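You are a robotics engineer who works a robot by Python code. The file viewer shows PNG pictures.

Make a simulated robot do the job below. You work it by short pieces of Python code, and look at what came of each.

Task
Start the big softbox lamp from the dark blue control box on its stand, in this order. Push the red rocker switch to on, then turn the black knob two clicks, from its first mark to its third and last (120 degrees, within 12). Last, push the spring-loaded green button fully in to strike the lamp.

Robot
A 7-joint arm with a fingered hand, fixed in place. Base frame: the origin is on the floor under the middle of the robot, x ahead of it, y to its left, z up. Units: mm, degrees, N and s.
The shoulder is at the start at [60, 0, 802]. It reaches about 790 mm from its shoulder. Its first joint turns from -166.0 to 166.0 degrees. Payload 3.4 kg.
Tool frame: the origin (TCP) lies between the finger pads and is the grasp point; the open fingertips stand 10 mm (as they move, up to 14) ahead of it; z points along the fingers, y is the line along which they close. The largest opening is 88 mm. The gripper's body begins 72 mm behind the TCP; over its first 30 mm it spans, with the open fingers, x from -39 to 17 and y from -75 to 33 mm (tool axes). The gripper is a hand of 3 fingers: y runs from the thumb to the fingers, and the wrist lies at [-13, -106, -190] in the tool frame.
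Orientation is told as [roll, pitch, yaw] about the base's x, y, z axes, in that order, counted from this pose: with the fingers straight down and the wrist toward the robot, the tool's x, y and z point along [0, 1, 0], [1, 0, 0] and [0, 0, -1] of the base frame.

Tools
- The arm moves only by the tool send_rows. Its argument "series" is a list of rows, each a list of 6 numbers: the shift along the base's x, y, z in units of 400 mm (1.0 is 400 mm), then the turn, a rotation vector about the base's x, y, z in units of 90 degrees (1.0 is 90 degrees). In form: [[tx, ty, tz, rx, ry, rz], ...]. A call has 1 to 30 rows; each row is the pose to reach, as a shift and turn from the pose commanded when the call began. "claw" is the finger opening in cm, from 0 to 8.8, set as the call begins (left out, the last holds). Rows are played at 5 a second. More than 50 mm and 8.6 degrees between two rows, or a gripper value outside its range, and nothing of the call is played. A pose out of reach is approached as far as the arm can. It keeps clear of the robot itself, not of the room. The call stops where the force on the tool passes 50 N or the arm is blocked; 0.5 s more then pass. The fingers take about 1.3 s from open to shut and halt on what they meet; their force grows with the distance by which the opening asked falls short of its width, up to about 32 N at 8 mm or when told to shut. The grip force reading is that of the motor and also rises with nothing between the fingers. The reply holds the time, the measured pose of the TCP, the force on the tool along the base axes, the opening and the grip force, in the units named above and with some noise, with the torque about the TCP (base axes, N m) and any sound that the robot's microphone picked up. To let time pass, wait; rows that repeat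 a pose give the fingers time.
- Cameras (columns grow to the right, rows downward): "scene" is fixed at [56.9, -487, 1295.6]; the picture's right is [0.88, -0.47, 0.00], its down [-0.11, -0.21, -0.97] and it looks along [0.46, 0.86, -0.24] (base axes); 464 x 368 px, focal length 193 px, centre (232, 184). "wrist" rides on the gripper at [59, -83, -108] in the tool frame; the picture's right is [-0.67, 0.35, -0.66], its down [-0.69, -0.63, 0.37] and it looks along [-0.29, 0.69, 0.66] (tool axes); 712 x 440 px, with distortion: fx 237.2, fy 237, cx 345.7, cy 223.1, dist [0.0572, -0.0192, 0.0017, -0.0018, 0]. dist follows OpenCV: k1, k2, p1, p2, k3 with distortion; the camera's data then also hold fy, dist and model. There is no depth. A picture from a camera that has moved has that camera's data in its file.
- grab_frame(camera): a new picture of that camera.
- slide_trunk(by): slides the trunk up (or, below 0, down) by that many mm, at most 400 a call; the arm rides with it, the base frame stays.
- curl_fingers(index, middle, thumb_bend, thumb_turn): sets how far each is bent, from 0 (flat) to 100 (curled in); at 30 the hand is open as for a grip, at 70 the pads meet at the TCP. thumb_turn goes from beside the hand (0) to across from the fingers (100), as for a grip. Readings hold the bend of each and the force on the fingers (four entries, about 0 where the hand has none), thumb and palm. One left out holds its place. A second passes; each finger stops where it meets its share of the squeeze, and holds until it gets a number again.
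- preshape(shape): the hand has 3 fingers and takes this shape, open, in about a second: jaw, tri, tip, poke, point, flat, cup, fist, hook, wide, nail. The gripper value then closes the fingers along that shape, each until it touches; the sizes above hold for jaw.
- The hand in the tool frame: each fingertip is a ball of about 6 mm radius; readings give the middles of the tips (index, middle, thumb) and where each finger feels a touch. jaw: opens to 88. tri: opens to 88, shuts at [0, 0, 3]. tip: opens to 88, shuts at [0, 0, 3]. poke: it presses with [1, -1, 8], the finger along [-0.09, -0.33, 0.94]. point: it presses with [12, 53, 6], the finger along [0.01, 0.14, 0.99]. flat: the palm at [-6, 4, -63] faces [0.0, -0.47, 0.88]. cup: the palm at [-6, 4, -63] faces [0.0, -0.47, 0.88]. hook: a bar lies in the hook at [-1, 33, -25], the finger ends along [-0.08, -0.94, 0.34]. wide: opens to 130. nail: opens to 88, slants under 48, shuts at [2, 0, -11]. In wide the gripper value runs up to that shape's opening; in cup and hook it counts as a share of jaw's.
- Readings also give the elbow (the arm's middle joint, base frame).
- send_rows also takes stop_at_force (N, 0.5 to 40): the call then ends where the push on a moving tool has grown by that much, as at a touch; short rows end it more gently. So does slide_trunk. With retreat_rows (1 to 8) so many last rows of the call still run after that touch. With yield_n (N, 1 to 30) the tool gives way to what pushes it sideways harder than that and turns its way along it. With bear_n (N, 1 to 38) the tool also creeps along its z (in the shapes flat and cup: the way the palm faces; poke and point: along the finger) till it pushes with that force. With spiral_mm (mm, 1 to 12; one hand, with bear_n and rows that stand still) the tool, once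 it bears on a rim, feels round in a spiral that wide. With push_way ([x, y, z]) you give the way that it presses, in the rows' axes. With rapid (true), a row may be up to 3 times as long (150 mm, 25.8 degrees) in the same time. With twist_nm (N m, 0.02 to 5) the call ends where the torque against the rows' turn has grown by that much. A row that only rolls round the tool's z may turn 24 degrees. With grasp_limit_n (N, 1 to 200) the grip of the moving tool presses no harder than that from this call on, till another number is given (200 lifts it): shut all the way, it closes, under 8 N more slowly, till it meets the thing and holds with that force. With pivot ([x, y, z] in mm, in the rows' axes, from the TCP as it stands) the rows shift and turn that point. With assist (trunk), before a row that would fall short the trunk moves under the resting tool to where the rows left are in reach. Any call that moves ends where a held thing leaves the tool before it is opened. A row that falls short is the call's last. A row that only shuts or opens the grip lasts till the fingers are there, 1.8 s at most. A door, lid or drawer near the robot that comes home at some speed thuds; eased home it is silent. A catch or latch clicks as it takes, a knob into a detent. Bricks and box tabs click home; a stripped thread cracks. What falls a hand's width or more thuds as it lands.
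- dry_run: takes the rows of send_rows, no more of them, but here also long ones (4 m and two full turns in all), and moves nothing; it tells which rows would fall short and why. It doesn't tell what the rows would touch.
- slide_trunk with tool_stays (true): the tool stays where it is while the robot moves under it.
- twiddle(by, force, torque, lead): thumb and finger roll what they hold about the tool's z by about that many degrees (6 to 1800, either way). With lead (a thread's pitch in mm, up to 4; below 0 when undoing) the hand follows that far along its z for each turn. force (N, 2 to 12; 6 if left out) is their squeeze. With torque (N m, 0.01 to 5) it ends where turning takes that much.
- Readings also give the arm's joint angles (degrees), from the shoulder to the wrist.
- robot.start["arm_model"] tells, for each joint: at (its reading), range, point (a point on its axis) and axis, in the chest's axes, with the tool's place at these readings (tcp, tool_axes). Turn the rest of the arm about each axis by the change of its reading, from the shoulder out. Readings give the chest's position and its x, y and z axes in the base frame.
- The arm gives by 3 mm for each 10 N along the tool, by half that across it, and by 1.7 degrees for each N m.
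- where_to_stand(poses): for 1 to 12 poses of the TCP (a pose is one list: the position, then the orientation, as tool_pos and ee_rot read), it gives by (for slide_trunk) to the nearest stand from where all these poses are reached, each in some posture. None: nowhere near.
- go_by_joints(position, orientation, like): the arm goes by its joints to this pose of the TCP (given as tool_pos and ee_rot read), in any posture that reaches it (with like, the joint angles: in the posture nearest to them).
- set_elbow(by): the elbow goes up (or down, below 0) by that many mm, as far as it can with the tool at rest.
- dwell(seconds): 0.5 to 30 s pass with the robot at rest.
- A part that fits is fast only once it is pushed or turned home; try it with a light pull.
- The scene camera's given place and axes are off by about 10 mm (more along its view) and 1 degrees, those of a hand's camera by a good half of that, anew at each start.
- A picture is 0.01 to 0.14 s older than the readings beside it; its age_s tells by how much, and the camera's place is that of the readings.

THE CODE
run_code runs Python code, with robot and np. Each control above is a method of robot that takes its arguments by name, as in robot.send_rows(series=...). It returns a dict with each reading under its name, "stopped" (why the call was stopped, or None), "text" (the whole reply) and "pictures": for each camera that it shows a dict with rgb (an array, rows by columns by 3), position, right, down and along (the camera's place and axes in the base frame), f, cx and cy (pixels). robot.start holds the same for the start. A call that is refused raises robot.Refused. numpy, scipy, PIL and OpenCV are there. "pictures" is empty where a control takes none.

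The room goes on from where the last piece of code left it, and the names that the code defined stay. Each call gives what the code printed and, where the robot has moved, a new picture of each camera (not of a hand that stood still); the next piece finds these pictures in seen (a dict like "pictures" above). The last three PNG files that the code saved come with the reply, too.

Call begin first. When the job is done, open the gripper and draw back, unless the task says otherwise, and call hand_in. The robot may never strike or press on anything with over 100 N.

Request:
begin()

```text
The code runs in /workdir/runs/start0.
time_s: 0.0
tool_pos: [532.1, 169.9, 819.7]
ee_rot: [0.0, -0.1, 0.0]
ft_force: [0.1, -0.4, -0.3]
wrist_torque: [0.01, -0.03, 0.02]
gripper_width: 87.4
gripper_force: 0.0
shape: jaw
bend: [30.0, 30.0, 30.0, 97.0]
finger forces: [0.0, 0.1, 0.1, 0.0, 0.0, 0.0]
fingertips: [[5.7, 48.5, 2.1], [-9.0, 49.9, 2.7], [-0.1, -50.6, 1.2]]
joint angles: [-19.0, 12.2, 4.8, 91.2, -21.6, 44.0, 34.7]
elbow: [142.3, 29.1, 1050.0]
trunk travel left (down, up): [-275.0, 315.0]
chest position: [0.2, 0.8, 802.6]
chest axes: [[1.0, 0.0004, 0.0003], [-0.0004, 1.0, -0.0008], [-0.0003, 0.0008, 1.0]]
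at 0 s; pictures: scene, wrist
```

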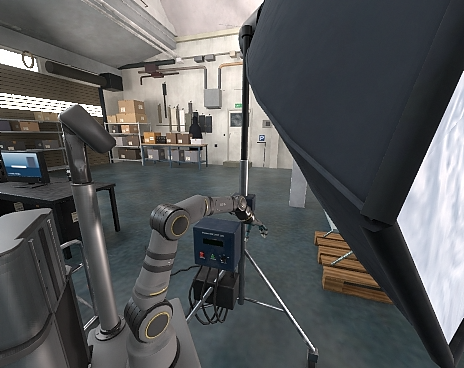

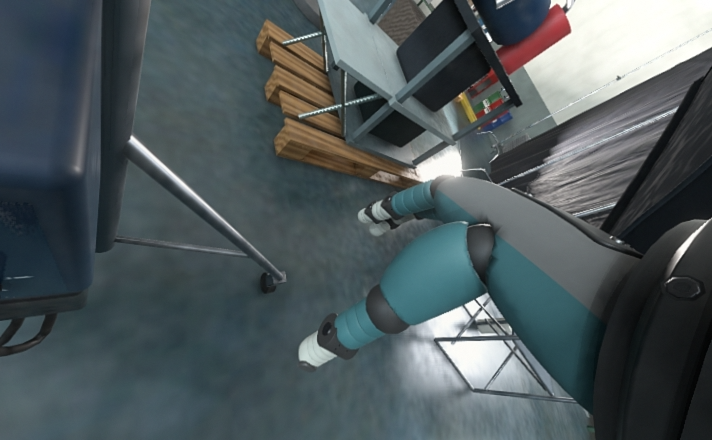

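```python
from PIL import Image
import cv2
s=robot.start
print({k:v for k,v in s.items() if k not in('pictures','text')})
for k,p in s['pictures'].items():
    print(k,{a:b for a,b in p.items() if a!='rgb'})
im=s['pictures']['scene']['rgb']
Image.fromarray(im[170:330,150:310]).resize((960,960),Image.BICUBIC).save('a.png')
Image.fromarray(im).resize((464*3,368*3),Image.BICUBIC).save('b.png')
```

```text
{'stopped': None, 'time_s': 0.0, 'tool_pos': [532.1, 169.9, 819.7], 'ee_rot': [0.0, -0.1, 0.0], 'ft_force': [0.1, -0.4, -0.3], 'wrist_torque': [0.01, -0.03, 0.02], 'gripper_width': 87.4, 'gripper_force': 0.0, 'shape': 'jaw', 'bend': [30.0, 30.0, 30.0, 97.0], 'finger forces': [0.0, 0.1, 0.1, 0.0, 0.0, 0.0], 'fingertips': [[5.7, 48.5, 2.1], [-9.0, 49.9, 2.7], [-0.1, -50.6, 1.2]], 'joint angles': [-19.0, 12.2, 4.8, 91.2, -21.6, 44.0, 34.7], 'elbow': [142.3, 29.1, 1050.0], 'trunk travel left (down, up)': [-275.0, 315.0], 'chest position': [0.2, 0.8, 802.6], 'chest axes': [[1.0, 0.0004, 0.0003], [-0.0004, 1.0, -0.0008], [-0.0003, 0.0008, 1.0]], 'arm_model': {'at': [-18.99, 12.24, 4.84, 91.17, -21.65, 43.97, 34.65], 'range': [[-164.0, 164.0], [-84.0, 118.0], [-147.0, 147.0], [2.0, 147.0], [-164.0, 164.0], [-115.0, 115.0], [-172.0, 172.0]], 'point': [[60.2, -0.5, -153.2], [60.2, -0.6, 0.3], [75.9, 4.7, 76.7], [143.1, 30.7, 247.6], [238.9, 72.6, 257.9], [426.7, 156.1, 209.1], [468.8, 156.2, 153.2]], 'axis': [[-0.0003, 0.0008, -1.0], [-0.3254, 0.9456, 0.0008], [0.2007, 0.0682, 0.9773], [-0.4022, 0.9154, 0.0187], [0.889, 0.3953, -0.231], [-0.4546, 0.8227, -0.3414], [0.6015, 0.0009, -0.7988]], 'slides': [False, False, False, False, False, False, False], 'tcp': [532.6, 169.0, 19.3], 'tool_axes': [[-0.0004, 1.0, 0.0008], [1.0, 0.0004, -0.0003], [-0.0003, 0.0008, -1.0]]}}
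scene {'position': array([  56.9, -487. , 1295.6]), 'right': array([ 0.8824, -0.4704,  0.    ]), 'down': array([-0.1118, -0.2098, -0.9713]), 'along': array([ 0.457 ,  0.8571, -0.2377]), 'f': 193.3, 'cx': 232.0, 'cy': 184.0, 'age_s': 0.091}
wrist {'position': array([448.9, 228.6, 928.5]), 'right': array([ 0.3495, -0.6689,  0.6562]), 'down': array([-0.6286, -0.6866, -0.3651]), 'along': array([ 0.6947, -0.2849, -0.6604]), 'f': 237.2, 'cx': 345.7, 'cy': 223.1, 'fy': 237.0, 'dist': array([ 0.0572, -0.0192,  0.0017, -0.0018,  0.    ]), 'model': 'radial', 'age_s': 0.053}
at 0 s; pictures: a.png, b.png
```

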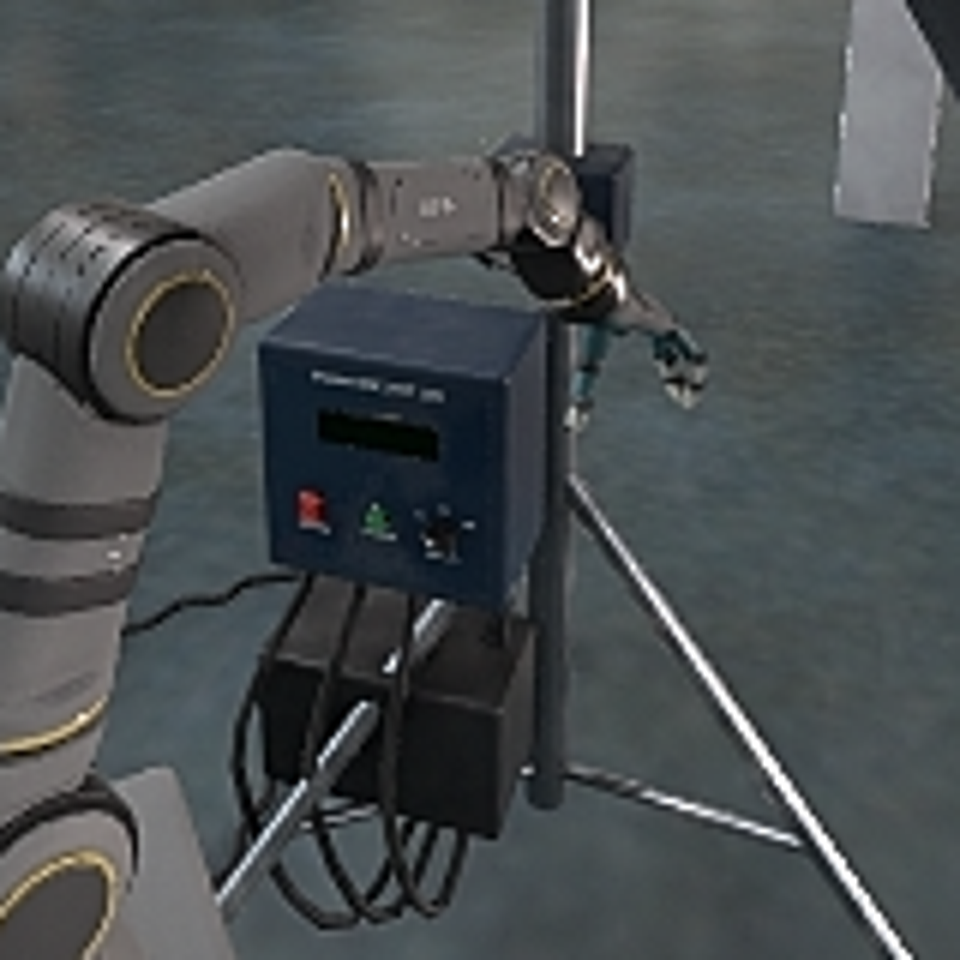

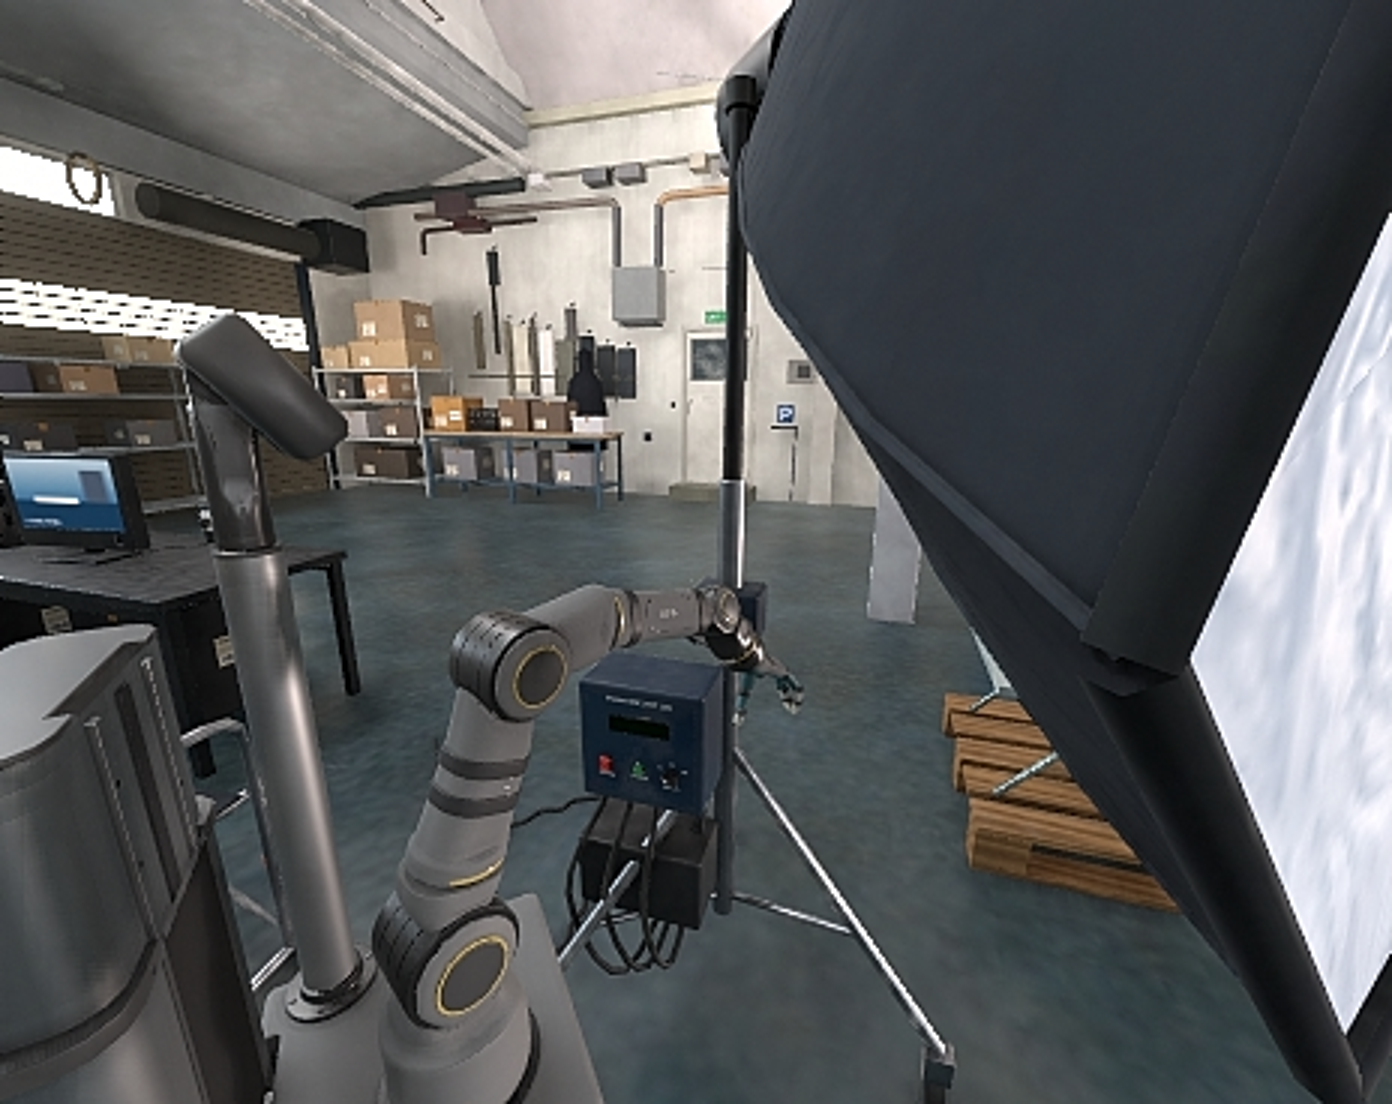

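```python
from scipy.spatial.transform import Rotation as Rot
def ray(p,u,v):
    if 'dist' in p:
        K=np.array([[p['f'],0,p['cx']],[0,p['fy'],p['cy']],[0,0,1]])
        x,y=cv2.undistortPointsIter(np.array([[[u,v]]],float),K,np.array(p['dist'],float),None,None,(3,100,1e-9))[0,0]
    else:
        x,y=(u-p['cx'])/p['f'],(v-p['cy'])/p['f']
    d=x*np.array(p['right'])+y*np.array(p['down'])+np.array(p['along'])
    return np.array(p['position'],float),d/np.linalg.norm(d)
def proj(p,X):
    X=np.atleast_2d(X)-p['position']
    c=np.c_[X@p['right'],X@p['down'],X@p['along']]
    if 'dist' in p:
        K=np.array([[p['f'],0,p['cx']],[0,p['fy'],p['cy']],[0,0,1]])
        return cv2.projectPoints(c,np.zeros(3),np.zeros(3),K,np.array(p['dist'],float))[0][:,0]
    return np.c_[c[:,0]/c[:,2]*p['f']+p['cx'],c[:,1]/c[:,2]*p['f']+p['cy']]
def tri(rays):
    A=np.zeros((3,3));b=np.zeros(3)
    for o,d in rays:
        M=np.eye(3)-np.outer(d,d);A+=M;b+=M@o
    X=np.linalg.solve(A,b)
    return X,[np.linalg.norm(np.cross(X-o,d)) for o,d in rays]
S=s['pictures']['scene'];W=s['pictures']['wrist']
def c(u,v): return (150+u/6-.5,170+v/6-.5)
print('leg hub',tri([ray(S,*c(570,480)),ray(W,131,143)]))
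print('brace hub',tri([ray(S,*c(565,772)),ray(W,116,239)]))
print('brace leg',tri([ray(S,*c(805,842)),ray(W,252,255)]))
print('foot',tri([ray(S,940/3,1055/3),ray(W,280,277)]))
for name,(u,v) in dict(tl=(260,345),tr=(505,378),bl=(272,562),br=(500,612),trr=(545,312),tlr=(322,285),red=(311,508),green=(376,520),knob=(440,532)).items():
    o,d=ray(S,*c(u,v));print(name,d.round(3),[ (o+d*t).round(0) for t in (900,1000,1100)])
Image.fromarray(W['rgb']).resize((712*2,880),Image.BICUBIC).save('a.png')
```

```text
leg hub (array([587.48950787, 351.98883033, 666.36942444]), [np.float64(1.7026176592498496), np.float64(1.7026176592499571)])
brace hub (array([603.52753639, 372.0396293 , 305.15851596]), [np.float64(4.466668308929108), np.float64(4.466668308929017)])
brace leg (array([732.55577692, 159.94109177, 349.44927415]), [np.float64(1.0985459524215075), np.float64(1.0985459524211412)])
foot (array([828.79830478,  15.43477651, 158.261263  ]), [np.float64(1.6214105318118057), np.float64(1.6214105318116567)])
tl [ 0.243  0.867 -0.435] [array([275., 294., 905.]), array([300., 380., 861.]), array([324., 467., 818.])]
tr [ 0.423  0.776 -0.467] [array([438., 212., 875.]), array([480., 289., 829.]), array([523., 367., 782.])]
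bl [ 0.22   0.785 -0.579] [array([255., 220., 774.]), array([277., 298., 717.]), array([299., 377., 659.])]
br [ 0.374  0.692 -0.617] [array([393., 136., 740.]), array([431., 205., 678.]), array([468., 275., 617.])]
trr [ 0.464  0.781 -0.418] [array([475., 216., 919.]), array([521., 294., 878.]), array([568., 372., 836.])]
tlr [ 0.299  0.869 -0.394] [array([326., 295., 941.]), array([356., 382., 902.]), array([385., 469., 863.])]
red [ 0.257  0.795 -0.549] [array([288., 229., 802.]), array([314., 308., 747.]), array([340., 388., 692.])]
green [ 0.303  0.771 -0.56 ] [array([329., 207., 792.]), array([360., 284., 736.]), array([390., 361., 680.])]
knob [ 0.347  0.745 -0.569] [array([369., 184., 783.]), array([404., 258., 726.]), array([439., 333., 669.])]
at 0 s; pictures: a.png
```

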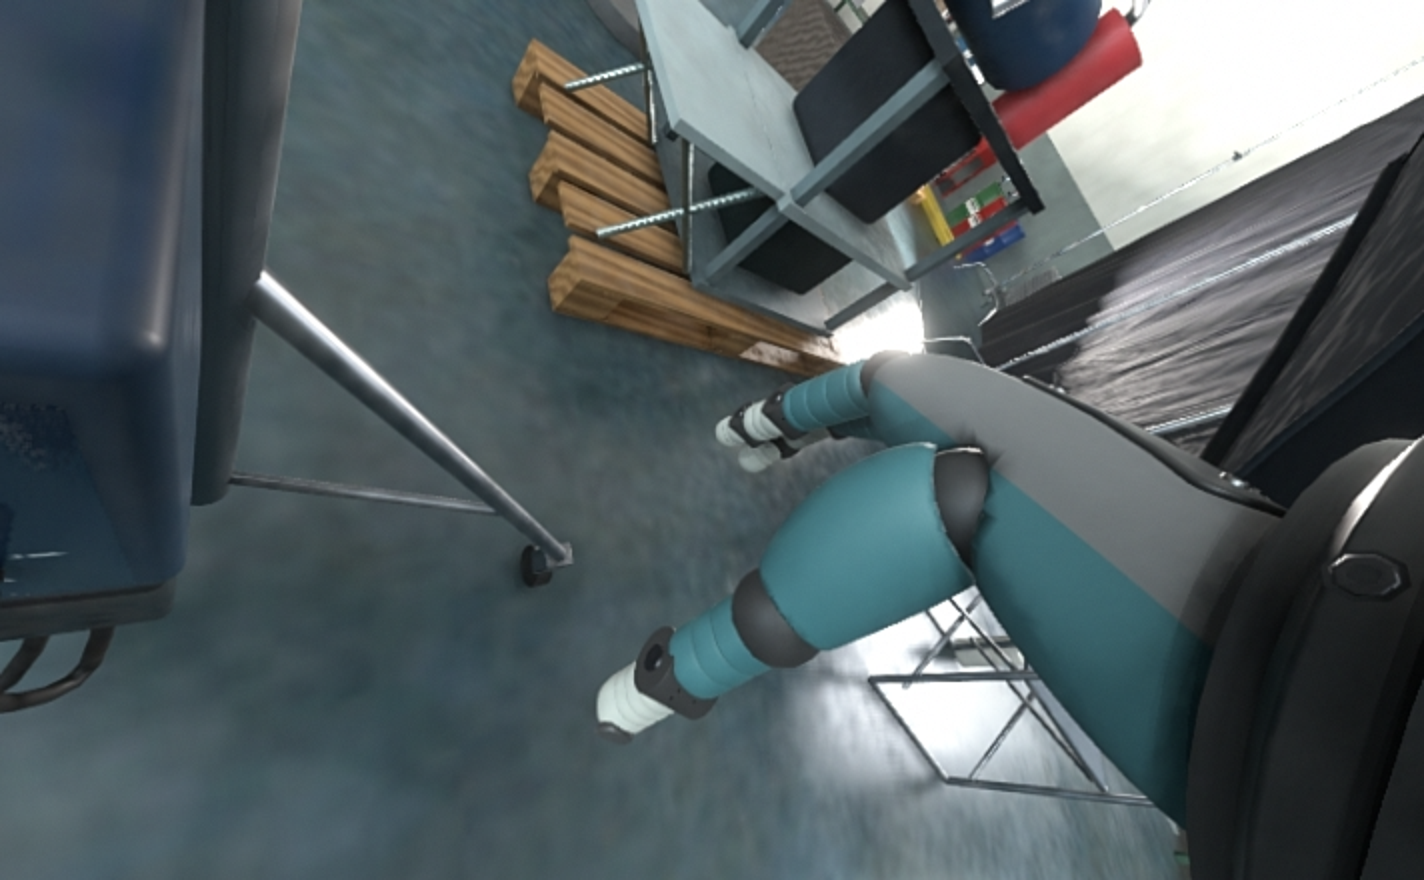

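```python
print('tr',tri([ray(S,*c(505,378)),ray(W,155/2,345/2)]))
print('br',tri([ray(S,*c(500,612)),ray(W,175/2,575/2)]))
tr=tri([ray(S,*c(505,378)),ray(W,155/2,345/2)])[0]
br=tri([ray(S,*c(500,612)),ray(W,175/2,575/2)])[0]
def onz(p,uv,z):
    o,d=ray(p,*uv);return o+d*(z-o[2])/d[2]
for n,uv in dict(tl=(260,345),tr=(505,378),trr=(545,312),tlr=(322,285)).items(): print(n,onz(S,c(*uv),tr[2]))
for n,uv in dict(bl=(272,562),br=(500,612)).items(): print(n,onz(S,c(*uv),br[2]))
```

```text
tr (array([475.13518683, 270.09109055, 839.65381065]), [np.float64(4.701472634535618), np.float64(4.701472634535768)])
br (array([480.73946714, 284.02616666, 605.95175744]), [np.float64(6.8243121421081385), np.float64(6.8243121421081465)])
tl [311.45315836 423.09075486 839.65381065]
tr [470.3705036  271.07633208 839.65381065]
trr [563.37083254 364.82152543 839.65381065]
tlr [402.98613834 520.27015543 839.65381065]
bl [319.03057179 448.03793667 605.95175744]
br [474.52988027 286.87780967 605.95175744]
at 0 s; pictures: none, as the robot has not moved
```

```python
am=s['arm_model']
P0=np.array(am['point']);A0=np.array(am['axis']);A0/=np.linalg.norm(A0,axis=1)[:,None];Q0=np.array(am['at']);RNG=np.array(am['range'])
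T0=np.array(am['tcp']);R0=np.array(am['tool_axes']).T
Rb=np.array([[0,1,0],[1,0,0],[0,0,-1.]]).T
def R_of(e): return Rot.from_euler('xyz',e,degrees=True).as_matrix()@Rb
def e_of(R): return Rot.from_matrix(R@Rb.T).as_euler('xyz',degrees=True)
def fk(q,cz=802.6):
    R=np.eye(3);t=np.zeros(3);pts=[]
    for i in range(7):
        pts.append(R@P0[i]+t)
        Ri=Rot.from_rotvec(A0[i]*np.radians(q[i]-Q0[i])).as_matrix()
        t=R@(P0[i]-Ri@P0[i])+t;R=R@Ri
    off=np.array([0.2,0.8,cz])
    return R@T0+t+off,R@R0,np.array(pts)+off
from scipy.optimize import least_squares
def ik(p,R,q0,cz=802.6,w=0.02):
    def f(q):
        a,b,_=fk(q,cz)
        return np.r_[a-p,Rot.from_matrix(b@R.T).as_rotvec()*300,w*(q-q0)]
    r=least_squares(f,np.clip(q0,RNG[:,0]+3,RNG[:,1]-3),bounds=(RNG[:,0]+2,RNG[:,1]-2))
    return r.x,np.linalg.norm(r.fun[:6])
N=np.array([0.69,0.72,0]);N/=np.linalg.norm(N);RT=np.array([N[1],-N[0],0]);UP=np.array([0,0,1.])
def Rtool(phi,z=None):
    # phi: direction of tool y as seen from the front, clockwise from up
    z=N if z is None else z/np.linalg.norm(z)
    y=np.cos(np.radians(phi))*UP+np.sin(np.radians(phi))*RT
    y=y-z*(y@z);y/=np.linalg.norm(y)
    return np.c_[np.cross(y,z),y,z]
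np.set_printoptions(suppress=True,precision=1,linewidth=150)
C=np.array([385,352,690.])
rng=np.random.default_rng(0)
for cz in (802.6,650):
  for phi in range(-180,180,45):
    best=[]
    for k in range(4):
        q0=np.array([-45,10,0,120,0,0,0.]) if k==0 else np.array([-45,10,0,120,0,0,0.])+rng.normal(size=7)*[20,20,30,10,60,40,90]
        q,e=ik(C-N*100,Rtool(phi),q0,cz)
        best.append((round(e,0),np.abs(q-[-45,10,0,120,0,0,0]).sum(),q))
    best.sort(key=lambda a:a[:2]);print(cz,phi,best[0][0],best[0][2],fk(best[0][2],cz)[2][[3,5]].round(0).tolist())
```

```text
802.6 -180 48.0 [-46.9   5.    7.  145.   21.6 -20.6 164.5] [[96.0, 44.0, 1059.0], [203.0, 195.0, 808.0]]
802.6 -135 38.0 [ -37.8   13.5  -10.7  145.   -61.8  -53.8 -104.5] [[138.0, 52.0, 1048.0], [274.0, 109.0, 773.0]]
802.6 -90 6.0 [-30.1  32.  -10.3 145.  -62.1 -93.5 -84.4] [[208.0, 78.0, 1006.0], [267.0, 70.0, 699.0]]
802.6 -45 0.0 [ -10.    53.3   11.1  138.4  -63.1 -113.   -66.9] [[285.0, 46.0, 932.0], [245.0, 85.0, 624.0]]
802.6 0 0.0 [  12.1   81.4   34.4  134.2  -69.4 -113.   -51.9] [[320.0, -36.0, 814.0], [194.0, 134.0, 584.0]]
802.6 45 0.0 [ -83.2   58.1  -11.2  135.6   65.2 -113.    69. ] [[95.0, 236.0, 912.0], [137.0, 188.0, 606.0]]
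802.6 90 0.0 [ -47.4   42.4   26.2  142.2   57.2 -105.5   81.9] [[184.0, 156.0, 974.0], [108.0, 216.0, 677.0]]
802.6 135 23.0 [-60.1  18.9  13.4 145.   65.  -60.6 109.2] [[111.0, 104.0, 1039.0], [126.0, 227.0, 752.0]]
650 -180 2.0 [ -59.2  -31.6   -5.1  145.   -32.4   16.1 -145.5] [[8.0, -94.0, 890.0], [176.0, 153.0, 798.0]]
650 -135 8.0 [ -42.2  -26.8  -11.   145.  -100.8  -35.3  -51.9] [[0.0, -64.0, 898.0], [239.0, 100.0, 780.0]]
650 -90 20.0 [-39.8  -8.6 -21.2 145.  -74.5 -71.4 -49.9] [[63.0, -14.0, 913.0], [283.0, 73.0, 709.0]]
650 -45 32.0 [ -31.2   14.6   -8.3  145.   -47.3 -104.9  -34.1] [[147.0, 47.0, 894.0], [281.0, 93.0, 615.0]]
650 0 36.0 [  10.8   44.7   50.5  145.   -35.5 -113.   -33.3] [[260.0, -11.0, 820.0], [220.0, 159.0, 561.0]]
650 45 29.0 [ -72.3   19.5   -3.   145.    49.5 -106.3   40.2] [[99.0, 113.0, 884.0], [144.0, 220.0, 594.0]]
650 90 16.0 [-65.   -0.9  13.3 145.   74.4 -78.6  55.7] [[66.0, 30.0, 911.0], [109.0, 235.0, 680.0]]
650 135 5.0 [-54.4 -21.6  16.3 145.   98.8 -42.1  61.7] [[15.0, -48.0, 905.0], [125.0, 206.0, 759.0]]
at 0 s; pictures: none, as the robot has not moved
```

```python
def margin(q): return np.min(np.minimum(q-RNG[:,0],RNG[:,1]-q))
for cz in (530,880,950,1020,1100):
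  for phi in (90,120,150,180,210,240,270):
    out=[]
    for d in (100,15):
        best=[]
        for k in range(3):
            qn=np.array([-50,30,0,120,0,-30,0.])
            q0=qn if k==0 else qn+rng.normal(size=7)*[20,20,30,10,60,40,90]
            q,e=ik(C-N*d,Rtool(phi),q0,cz)
            best.append((round(e/5,0),np.abs(q-qn).sum(),q))
        best.sort(key=lambda a:a[:2]);out.append((best[0][0],best[0][2].round(0)))
    print(cz,phi,*out[0],*out[1])
```

```text
530 90 0.0 [-66. -24.  10. 140.  82. -67.  28.] 0.0 [-60.  -6.   8. 124.  75. -63.  32.]
530 120 0.0 [-72. -28.   3. 132. 103. -59.  31.] 0.0 [-63. -10.   4. 118.  99. -51.  33.]
530 150 0.0 [-67. -32.   1. 127. 130. -47.  29.] 0.0 [-72. -14.  -9. 113. 126. -42.  30.]
530 180 0.0 [ -52.  -35.    1.  125.   -8.   37. -170.] 0.0 [ -78.  -17.  -22.  111.  -23.   34. -159.]
530 210 0.0 [ -76.  -40.  -24.  127.   -0.   34. -162.] 0.0 [ -24.  -16.   13.  112. -131.  -38.  -20.]
530 240 0.0 [ -44.  -33.  -14.  131. -114.  -45.  -19.] 0.0 [ -33.  -13.   -2.  116. -102.  -47.  -27.]
530 270 0.0 [-31. -28.  -9. 138. -83. -61. -23.] 0.0 [-49. -10. -21. 122. -77. -56. -28.]
880 90 0.0 [ -48.   63.   22.  132.   51. -113.   87.] 0.0 [-52.  61.  16. 117.  49. -99.  79.]
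880 120 0.0 [-77.  44.  -1. 140.  62. -74. 119.] 0.0 [-66.  47.   1. 125.  57. -68. 107.]
880 150 3.0 [-67.  33.   1. 145.  44. -58. 142.] 0.0 [-24.  44.  36. 131.  39. -62. 114.]
880 180 7.0 [-40.  30.  13. 145.  12. -48. 170.] 0.0 [-40.  31.  11. 135.   9. -39. 170.]
880 210 6.0 [ -52.   33.  -15.  145.  -35.  -60. -133.] 0.0 [ -79.   41.  -39.  134.  -33.  -59. -112.]
880 240 0.0 [ -45.   40.  -18.  145.  -50.  -83. -110.] 0.0 [ -34.   41.   -3.  129.  -51.  -67. -106.]
880 270 0.0 [ -51.   58.  -25.  137.  -47. -113.  -85.] 0.0 [ -54.   58.  -25.  122.  -41. -102.  -73.]
950 90 0.0 [ -53.   78.   17.  119.   50. -113.   92.] 0.0 [ -40.   81.   25.  105.   33. -108.   72.]
950 120 0.0 [ -26.   77.   34.  130.   29. -108.   96.] 0.0 [-52.  64.  14. 115.  47. -81. 105.]
950 150 0.0 [-27.  60.  30. 139.  27. -83. 126.] 0.0 [-37.  56.  22. 124.  33. -65. 125.]
950 180 0.0 [ -7.  57.  34. 144.   3. -66. 145.] 0.0 [ -85.   55.  -31.  128.   -1.  -47. -148.]
950 210 0.0 [-100.   73.  -44.  143.   -9.  -85. -100.] 0.0 [ -54.   50.  -13.  127.  -28.  -60. -131.]
950 240 0.0 [ -68.   68.  -31.  136.  -30. -103.  -99.] 0.0 [ -51.   60.  -18.  121.  -40.  -82. -102.]
950 270 0.0 [ -44.   72.  -17.  125.  -47. -113.  -91.] 0.0 [ -42.   70.  -13.  111.  -45. -100.  -82.]
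1020 90 0.0 [ -53.   93.   16.  104.   45. -113.   91.] 0.0 [ -38.   97.   26.   90.   24. -108.   69.]
1020 120 0.0 [ -24.   93.   31.  117.   18. -109.   93.] 0.0 [-30.  89.  31. 103.  24. -94.  89.]
1020 150 0.0 [-31.  76.  23. 127.  21. -86. 128.] 0.0 [-57.  68.   4. 113.  34. -61. 141.]
1020 180 0.0 [ -85.   70.  -21.  133.   12.  -66. -150.] 0.0 [-29.  66.  18. 118.   3. -56. 159.]
1020 210 0.0 [ -97.   87.  -35.  131.    2.  -86. -101.] 0.0 [ -53.   66.  -12.  117.  -23.  -65. -134.]
1020 240 0.0 [ -60.   81.  -22.  123.  -28. -102. -105.] 0.0 [-71.  85. -33. 109. -19. -94. -87.]
1020 270 0.0 [ -42.   87.  -14.  111.  -45. -113.  -92.] 0.0 [ -61.   93.  -28.   97.  -20. -109.  -67.]
1100 90 0.0 [ -46.  113.   20.   82.   29. -113.   81.] 0.0 [ -43.  115.   26.   66.   21. -101.   69.]
1100 120 0.0 [-56.  97.  12.  98.  43. -92. 116.] 0.0 [-59.  96.   8.  84.  46. -78. 109.]
1100 150 0.0 [ -5. 106.  32. 111.  -6. -88. 103.] 0.0 [-27.  94.  27.  97.  14. -73. 116.]
1100 180 0.0 [-13.  91.  22. 117. -11. -71. 146.] 0.0 [-30.  84.  16. 103.  -1. -58. 160.]
1100 210 0.0 [ -97.  103.  -30.  115.   11.  -83. -100.] 0.0 [ -41.   83.   -1.  101.  -26.  -63. -145.]
1100 240 0.0 [ -64.   99.  -22.  106.  -18. -102. -101.] 0.0 [-69. 101. -31.  92. -12. -91. -87.]
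1100 270 0.0 [ -46.  106.  -16.   91.  -34. -113.  -86.] 0.0 [ -57.  109.  -26.   76.  -16. -104.  -68.]
at 0 s; pictures: none, as the robot has not moved
```

```python
last=s
def cur(): return np.array(last['tool_pos'],float),R_of(last['ee_rot'])
def rows_to(p,R,step=25,astep=5,p0=None,R0_=None,hold=0):
    pc,Rc=cur()
    if p0 is not None: pc,Rc=p0,R0_
    dp=np.array(p)-pc;rv=Rot.from_matrix(R@Rc.T).as_rotvec()
    n=int(max(1,np.ceil(np.linalg.norm(dp)/step),np.ceil(np.degrees(np.linalg.norm(rv))/astep)))
    rows=[list(np.r_[dp*(i/n)/400,np.degrees(rv)*(i/n)/90]) for i in range(1,n+1)]
    return [[float(x) for x in r] for r in rows+[rows[-1]]*hold]
def show(r):
    print({k:r.get(k) for k in ('stopped','time_s','tool_pos','ee_rot','ft_force','wrist_torque','gripper_width','gripper_force','joint angles','elbow','chest position')})
    for k in r:
        if 'sound' in k or 'hear' in k: print(k,r[k])
def do(fn,quiet=False,**kw):
    global last
    r=fn(**kw); last=r
    if not quiet: show(r)
    return r
def move(p,R,step=25,astep=5,quiet=False,hold=0,**kw):
    return do(robot.send_rows,quiet=quiet,series=rows_to(p,R,step,astep,hold=hold),**kw)
r=move([400,130,830],R_of([0,0,10]))
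print(r['text'])
rows=rows_to([320,190,790],R_of([0,0,40]))
print(robot.dry_run(series=rows)['text'])
```

```text
{'stopped': None, 'time_s': 2.6, 'tool_pos': [398.7, 130.8, 830.8], 'ee_rot': [0.2, 0.1, 9.9], 'ft_force': [-0.3, -0.3, 0.8], 'wrist_torque': [0.01, 0.04, 0.03], 'gripper_width': 87.5, 'gripper_force': 0.0, 'joint angles': [-19.3, -19.2, 2.7, 122.5, -9.5, 40.8, 17.3], 'elbow': [10.5, -17.6, 1060.5], 'chest position': [-0.1, 0.7, 802.6]}
time_s: 2.6
tool_pos: [398.7, 130.8, 830.8]
ee_rot: [0.2, 0.1, 9.9]
ft_force: [-0.3, -0.3, 0.8]
wrist_torque: [0.01, 0.04, 0.03]
gripper_width: 87.5
gripper_force: 0.0
shape: jaw
bend: [30.0, 30.0, 30.0, 97.0]
finger forces: [0.0, 0.0, 0.0, 0.1, 0.0, 0.0]
fingertips: [[5.7, 48.5, 2.1], [-9.0, 49.9, 2.7], [-0.1, -50.6, 1.2]]
joint angles: [-19.3, -19.2, 2.7, 122.5, -9.5, 40.8, 17.3]
elbow: [10.5, -17.6, 1060.5]
joints allow a turn about the tool's z of: [130.0, -140.0]
trunk travel left (down, up): [-275.0, 315.0]
chest position: [-0.1, 0.7, 802.6]
chest axes: [[1.0, 0.0, 0.0007], [0.0, 1.0, -0.0006], [-0.0007, 0.0006, 1.0]]
every row is in reach
fingertips at the last pose, as now bent (base frame): [[356.0, 224.0, 788.0], [366.0, 214.0, 787.0], [283.0, 157.0, 789.0]]
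at 3 s; pictures: scene, wrist
```

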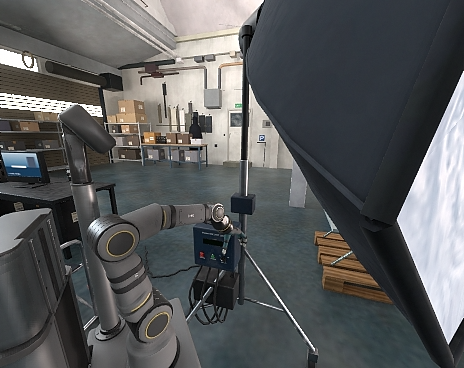

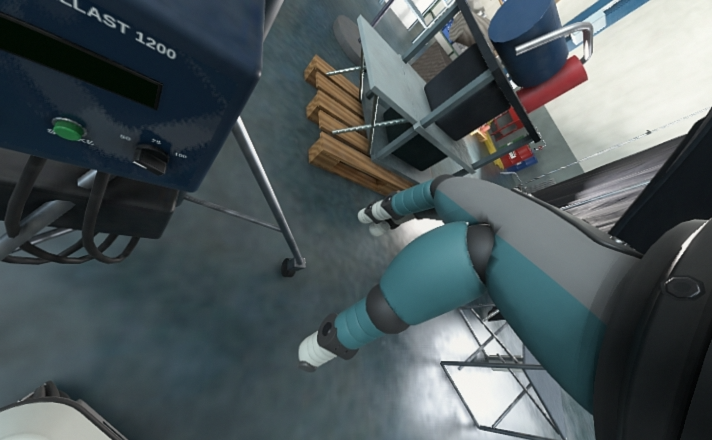

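```python
views=[seen['wrist']]
r=move([345,175,790],R_of([0,0,38]))
views.append(robot.grab_frame(camera='wrist')['pictures']['wrist'])
Image.fromarray(views[-1]['rgb']).resize((712*2,880),Image.BICUBIC).save('a.png')
```

```text
{'stopped': None, 'time_s': 4.5, 'tool_pos': [346.4, 174.6, 791.9], 'ee_rot': [-0.2, 0.2, 37.9], 'ft_force': [0.1, 0.1, 0.7], 'wrist_torque': [0.01, -0.02, -0.03], 'gripper_width': 87.5, 'gripper_force': 0.0, 'joint angles': [-36.1, -23.4, -9.0, 132.9, 5.6, 34.0, -15.0], 'elbow': [6.1, -47.4, 1050.8], 'chest position': [-0.2, 0.7, 802.6]}
at 4 s; pictures: scene, wrist, a.png
```

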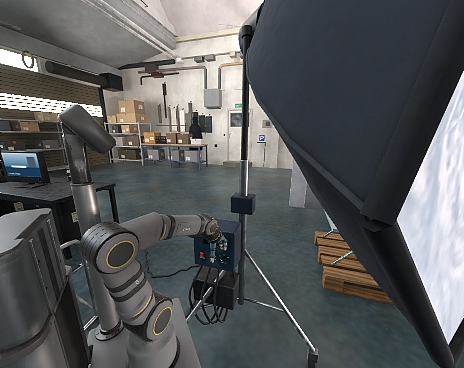

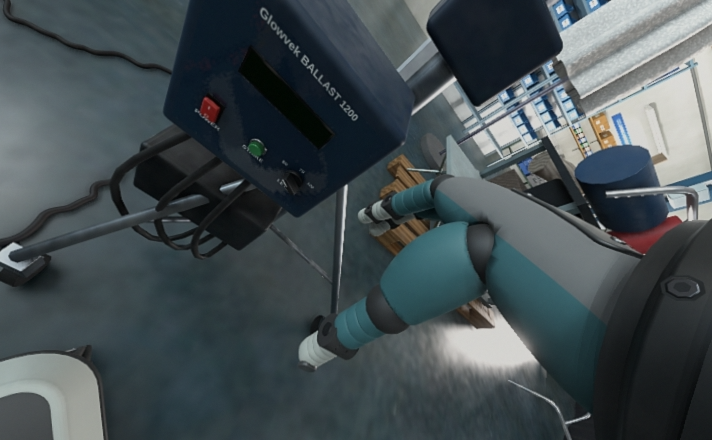

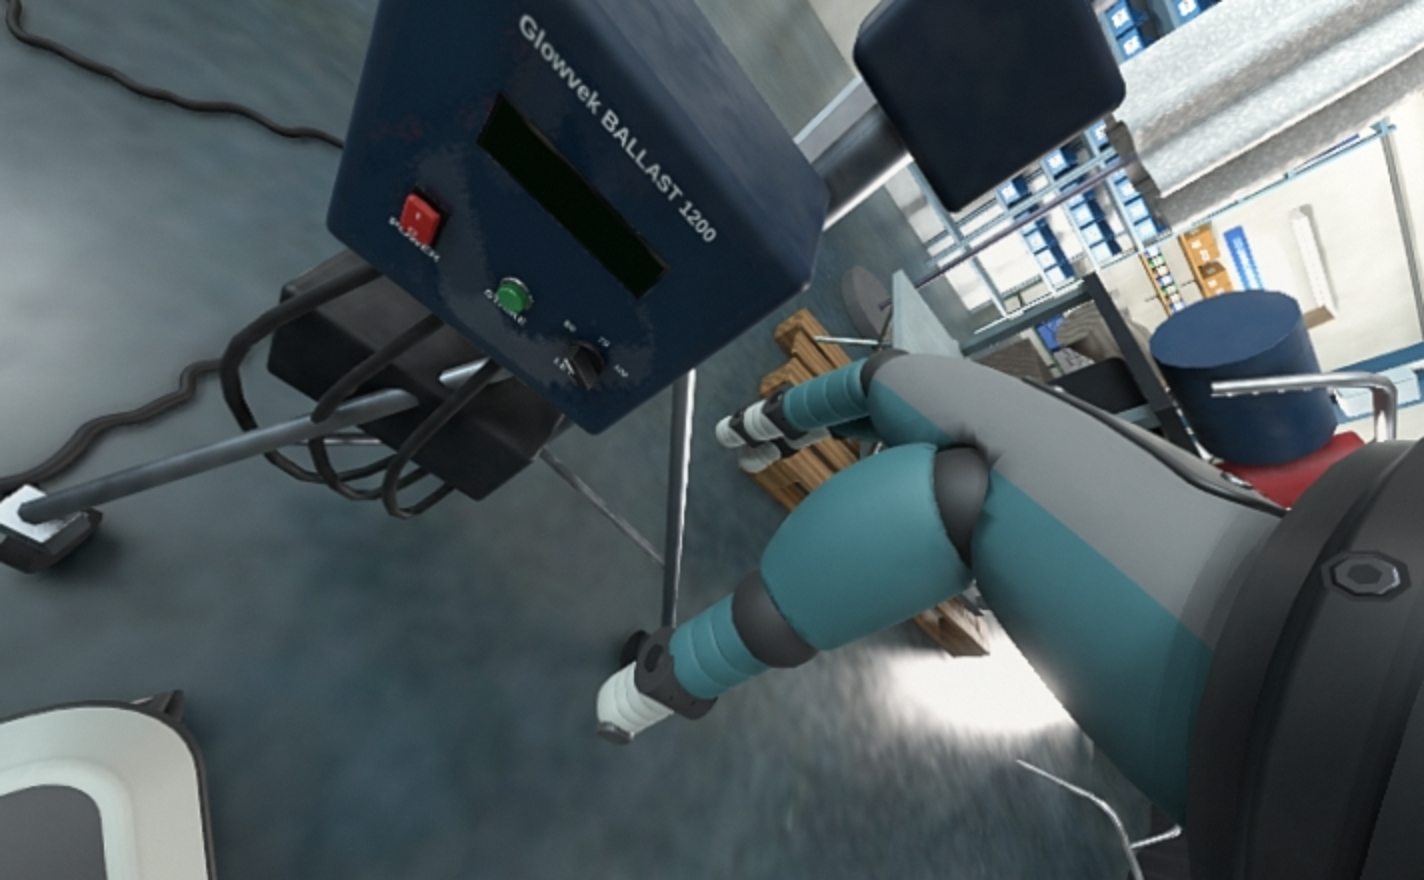

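```python
rows=rows_to([345,200,680],R_of([0,0,38]))
print(robot.dry_run(series=rows)['text'])
r=move([345,200,680],R_of([0,0,38]),stop_at_force=8)
views.append(robot.grab_frame(camera='wrist')['pictures']['wrist'])
Image.fromarray(views[-1]['rgb']).resize((712*2,880),Image.BICUBIC).save('a.png')
```

```text
every row is in reach
fingertips at the last pose, as now bent (base frame): [[381.0, 234.0, 677.0], [390.0, 223.0, 676.0], [306.0, 168.0, 677.0]]
{'stopped': None, 'time_s': 9.4, 'tool_pos': [343.5, 200.2, 680.6], 'ee_rot': [-0.2, -0.4, 38.1], 'ft_force': [-0.4, -0.1, -0.3], 'wrist_torque': [-0.01, 0.0, -0.02], 'gripper_width': 87.5, 'gripper_force': 0.1, 'joint angles': [-45.8, -8.0, -14.7, 142.6, 17.1, 8.3, -23.7], 'elbow': [63.4, -6.6, 1064.8], 'chest position': [-0.1, 0.8, 802.6]}
at 9 s; pictures: scene, wrist, a.png
```

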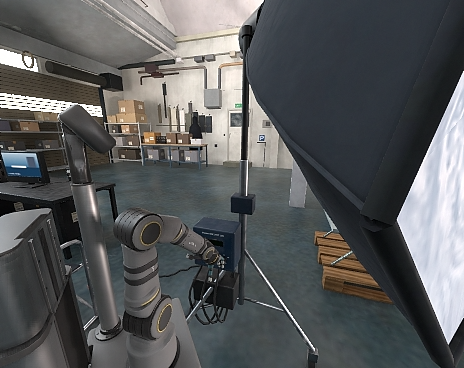

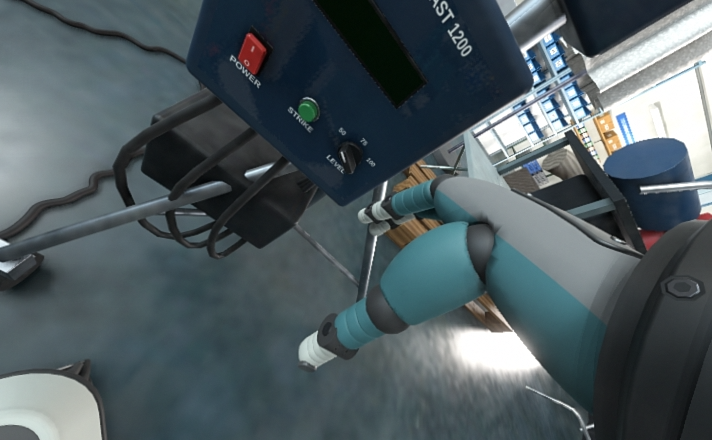

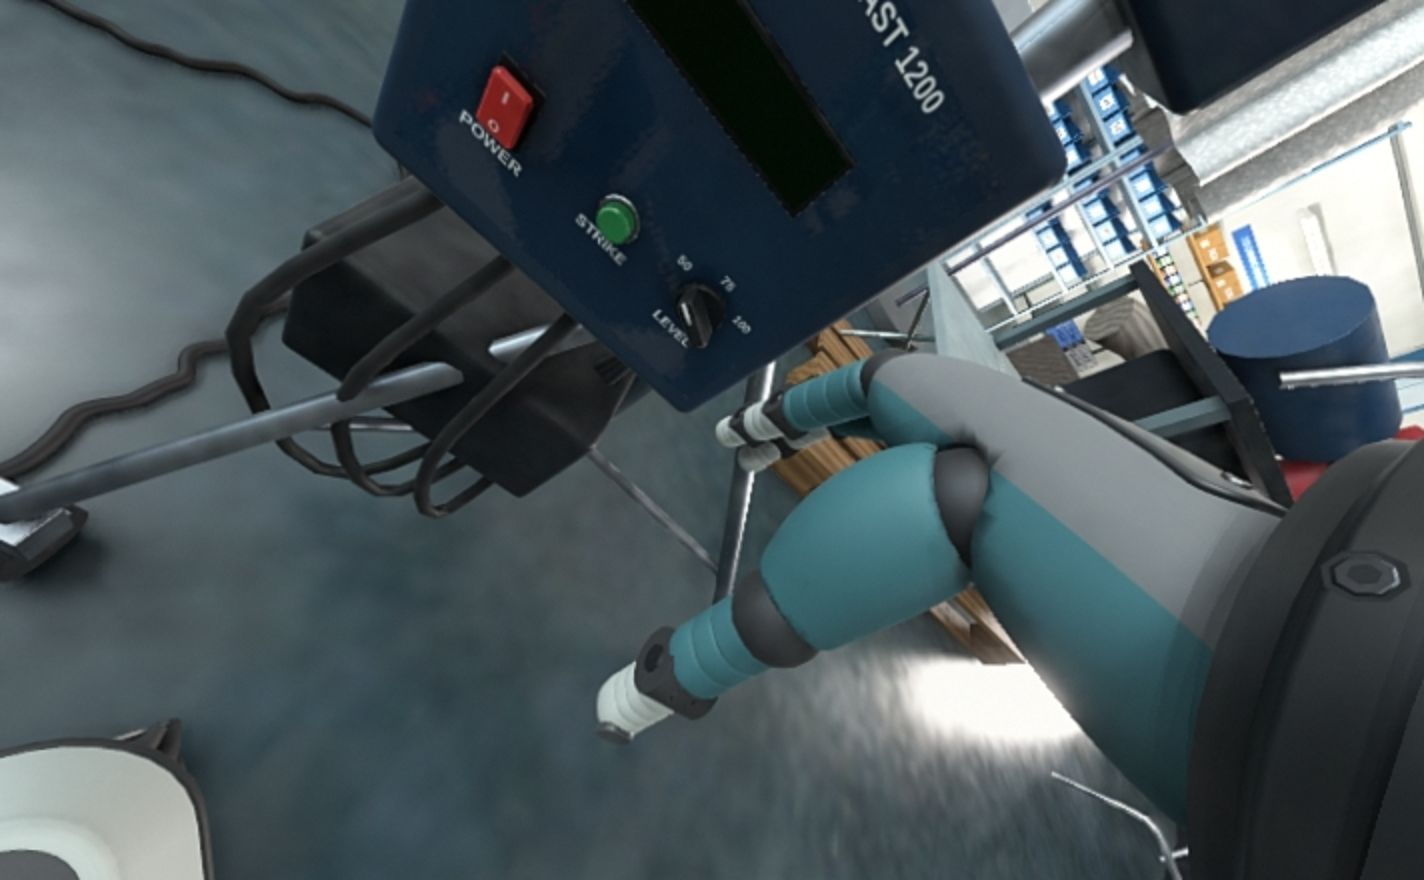

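```python
def crop(p,u,v,w=40,k=8,gam=0.7):
    im=p['rgb'];im=np.pad(im,((w,w),(w,w),(0,0)))
    a=im[v:v+2*w,u:u+2*w]
    a=(255*(a/255.)**gam).astype(np.uint8)
    return np.array(Image.fromarray(a).resize((2*w*k,2*w*k),Image.BICUBIC))
h=lambda u,v:(u/2-.25,v/2-.25)
F={'disp_br':[(0,(157,109)),(1,h(640,298)),(2,h(793,217))],
   'disp_tr':[(0,(161,84)),(1,h(668,267)),(2,h(853,165))],
   '50':[(0,(125,136.5)),(1,h(570,325)),(2,h(684,263))],
   '75':[(0,(156.5,141)),(1,h(604,342)),(2,h(728,284))],
   '100':[(0,(180.5,156)),(1,h(621,372)),(2,h(741,325))],
   'green':[(0,(66,132)),(1,h(511,298)),(2,h(615,224))],
   'I':[(1,h(418,215)),(2,h(505,97))],
   'O':[(1,h(412,232)),(2,h(494,125))]}
X={}
for k,l in F.items():
    X[k],e=tri([ray(views[i],*uv) for i,uv in l]);print(k,X[k],np.round(e,1))
Image.fromarray(np.hstack([crop(views[0],152,155,30),crop(views[1],293,182,30),crop(views[2],350,156,30)])).save('a.png')
```

```text
disp_br [446.6 326.5 711. ] [1.5 2.2 0.8]
disp_tr [445.1 326.  742.5] [1.2 1.9 0.7]
50 [433.  340.5 653.1] [1.2 1.8 0.7]
75 [449.4 323.  663.7] [1.3 1.4 0.5]
100 [464.7 305.8 653.2] [1.7 1.8 1. ]
green [398.6 360.  646.1] [1.2 2.  0.9]
I [354.9 410.8 646.7] [0. 0.]
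O [354.7 409.2 633. ] [0.1 0.1]
at 9 s; pictures: a.png
```

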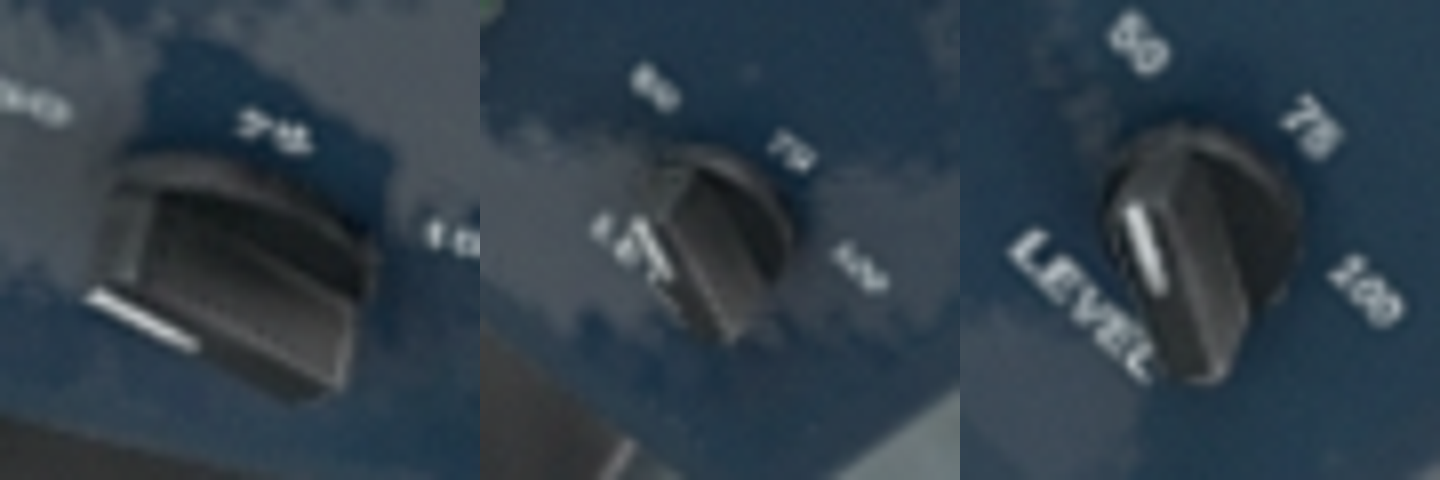

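```python
d=X['100']-X['50'];print(d/np.linalg.norm(d)*100, (X['I']-X['green']))
N=np.array([0.74,0.673,0]);N/=np.linalg.norm(N);RT=np.array([N[1],-N[0],0])
K=np.array([449,323,639.])
def ikm(p,R,q0,cz):
    mid=RNG.mean(1);half=(RNG[:,1]-RNG[:,0])/2
    def f(q):
        a,b,_=fk(q,cz)
        return np.r_[a-p,Rot.from_matrix(b@R.T).as_rotvec()*300,2*((q-mid)/half)**5,0.005*(q-q0)]
    r=least_squares(f,np.clip(q0,RNG[:,0]+3,RNG[:,1]-3),bounds=(RNG[:,0]+.5,RNG[:,1]-.5),max_nfev=60)
    return r.x,np.linalg.norm(r.fun[:6])
for cz in (530,650,750,800,850,900):
  for phis,q0 in (((150,120,90,60,30),[-50,40,10,120,50,-60,110]),((210,240,270,300,330),[-40,40,-10,120,-50,-60,-110])):
    q=np.array(q0,float)
    for phi in phis:
        q,e=ikm(K-N*15,Rtool(phi),q,cz)
        q2,e2=ikm(K-N*60,Rtool(phi),q,cz)
        print(cz,phi,round(e),q.round(0),round(margin(q)),'|',round(e2),round(margin(q2)),fk(q,cz)[2][3].round(0))
```

```text
[ 67.4 -73.8   0.4] [-43.7  50.8   0.6]
530 150 0 [-79.  -9. -27. 117. 115. -32.  39.] 30 | 0 21 [ 74. -13. 792.]
530 120 0 [-78.  -4. -21. 121.  87. -46.  46.] 26 | 0 17 [ 75.  11. 792.]
530 90 0 [-76.   2. -19. 125.  65. -61.  45.] 22 | 0 12 [ 82.  40. 789.]
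530 60 0 [-80.  10. -26. 129.  46. -74.  39.] 18 | 0 8 [ 89.  70. 782.]
530 30 0 [-98.  23. -55. 131.  30. -82.  36.] 16 | 0 5 [ 71. 121. 763.]
530 210 0 [  -2.   -9.   26.  114. -117.  -36.  -38.] 33 | 0 24 [ 52.  15. 792.]
530 240 0 [  0.  -4.  22. 116. -93. -51. -40.] 31 | 0 22 [ 76.  13. 792.]
530 270 0 [  3.   3.  22. 120. -74. -64. -36.] 27 | 0 18 [105.  11. 789.]
530 300 0 [ 14.  10.  36. 124. -56. -75. -30.] 23 | 0 13 [137.   2. 782.]
530 330 0 [ 36.  31.  68. 128. -44. -75. -33.] 19 | 0 8 [196. -60. 747.]
650 150 0 [-44.   4.   6. 129.  74. -25.  88.] 18 | 0 8 [ 94.  37. 908.]
650 120 0 [-50.  12.   6. 129.  66. -51.  77.] 18 | 0 8 [112.  68. 899.]
650 90 0 [-65.  22.  -8. 129.  58. -70.  67.] 18 | 0 8 [118. 115. 879.]
650 60 0 [-94.  41. -41. 128.  56. -76.  65.] 19 | 0 9 [ 70. 191. 831.]
650 30 0 [-105.   68.  -58.  127.   58.  -77.   65.] 20 | 0 10 [ 23. 247. 731.]
650 210 0 [-41.   3. -11. 127. -83. -28. -80.] 20 | 0 10 [ 99.  25. 909.]
650 240 0 [-34.  10. -12. 126. -74. -54. -69.] 21 | 0 11 [129.  37. 901.]
650 270 0 [-16.  19.   4. 125. -66. -72. -59.] 22 | 0 12 [174.  34. 885.]
650 300 0 [ 18.  37.  41. 125. -64. -76. -54.] 22 | 0 12 [237. -34. 842.]
650 330 0 [ 29.  61.  56. 125. -63. -76. -52.] 22 | 0 12 [282. -90. 759.]
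750 150 0 [-23.  23.  28. 131.  47. -42. 111.] 16 | 0 6 [175.  67. 977.]
750 120 0 [-39.  32.  18. 128.  52. -65.  91.] 19 | 0 9 [182. 113. 954.]
750 90 0 [-73.  44. -15. 123.  59. -74.  84.] 24 | 0 14 [129. 193. 915.]
750 60 0 [-93.  65. -36. 119.  67. -77.  76.] 28 | 0 19 [ 70. 248. 837.]
750 30 0 [-100.   85.  -48.  115.   72.  -81.   66.] 32 | 0 23 [ 40. 262. 748.]
750 210 0 [ -54.   21.  -25.  130.  -54.  -41. -108.] 17 | 0 7 [144.  90. 983.]
750 240 0 [-38.  28. -17. 126. -61. -64. -87.] 21 | 0 11 [187.  87. 964.]
750 270 0 [ -5.  40.  15. 122. -67. -73. -76.] 25 | 0 16 [251.  25. 929.]
750 300 0 [ 19.  62.  39. 117. -76. -73. -67.] 30 | 0 20 [296. -58. 850.]
750 330 0 [ 26.  82.  48. 114. -78. -76. -56.] 33 | 0 23 [306. -93. 762.]
800 150 0 [-16.  37.  34. 129.  39. -53. 112.] 18 | 0 8 [229.  70. 990.]
800 120 0 [-40.  43.  16. 124.  48. -70.  96.] 23 | 0 13 [209. 137. 968.]
800 90 0 [-76.  56. -17. 118.  62. -74.  90.] 29 | 0 20 [127. 224. 920.]
800 60 0 [-92.  76. -34. 111.  73. -77.  79.] 36 | 0 27 [ 71. 260. 837.]
800 30 0 [-95.  92. -42. 107.  75. -85.  64.] 26 | 0 25 [ 59. 261. 768.]
800 210 0 [ -63.   35.  -34.  128.  -45.  -52. -110.] 19 | 0 9 [155. 144. 999.]
800 240 0 [-39.  39. -17. 124. -55. -70. -92.] 23 | 0 14 [214. 112. 982.]
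800 270 0 [ -3.  51.  16. 117. -68. -74. -83.] 30 | 0 21 [282.  21. 939.]
800 300 0 [ 17.  72.  35. 111. -80. -75. -70.] 36 | 0 27 [311. -54. 856.]
800 330 0 [ 21.  88.  42. 107. -81. -81. -55.] 30 | 0 29 [312. -73. 782.]
850 150 0 [-16.  50.  33. 125.  32. -60. 113.] 22 | 0 12 [264.  79. 997.]
850 120 0 [-44.  53.  12. 119.  45. -73. 101.] 28 | 0 19 [221. 163. 979.]
850 90 0 [-78.  67. -18. 111.  65. -74.  94.] 36 | 0 27 [125. 245. 921.]
850 60 0 [-90.  85. -31. 103.  77. -79.  79.] 33 | 0 32 [ 79. 262. 842.]
850 30 0 [-90.  98. -37.  97.  76. -90.  61.] 20 | 0 19 [ 82. 254. 788.]
850 210 0 [ -65.   48.  -35.  125.  -37.  -60. -111.] 22 | 0 12 [ 167.  185. 1004.]
850 240 0 [-36.  49. -13. 119. -52. -72. -98.] 28 | 0 19 [243. 123. 995.]
850 270 0 [ -1.  62.  17. 111. -71. -73. -87.] 36 | 0 27 [305.  16. 944.]
850 300 0 [ 13.  80.  31. 103. -82. -77. -71.] 38 | 0 35 [319. -42. 865.]
850 330 0 [ 16.  95.  37.  97. -82. -87. -53.] 23 | 0 23 [314. -50. 802.]
900 150 0 [-18.  61.  30. 119.  26. -64. 115.] 28 | 0 18 [ 285.   92. 1002.]
900 120 0 [-47.  64.   9. 112.  44. -75. 105.] 35 | 0 26 [227. 184. 985.]
900 90 0 [-77.  78. -17. 102.  67. -74.  96.] 40 | 0 36 [130. 252. 924.]
900 60 0 [-84.  93. -26.  92.  76. -83.  77.] 25 | 0 24 [102. 256. 855.]
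900 30 0 [-82. 104. -32.  85.  73. -96.  57.] 14 | 0 13 [110. 241. 809.]
900 210 0 [ -62.   58.  -31.  120.  -31.  -64. -115.] 27 | 0 18 [ 186.  202. 1012.]
900 240 0 [ -32.   60.   -9.  113.  -51.  -73. -103.] 34 | 0 25 [ 268.  124. 1003.]
900 270 0 [ -1.  73.  17. 103. -74. -73. -90.] 42 | 0 35 [319.  13. 946.]
900 300 0 [ 10.  89.  28.  93. -85. -80. -70.] 29 | 0 29 [320. -28. 873.]
900 330 0 [  9. 101.  32.  86. -81. -92. -50.] 17 | 0 16 [310. -21. 821.]
at 9 s; pictures: none, as the robot has not moved
```

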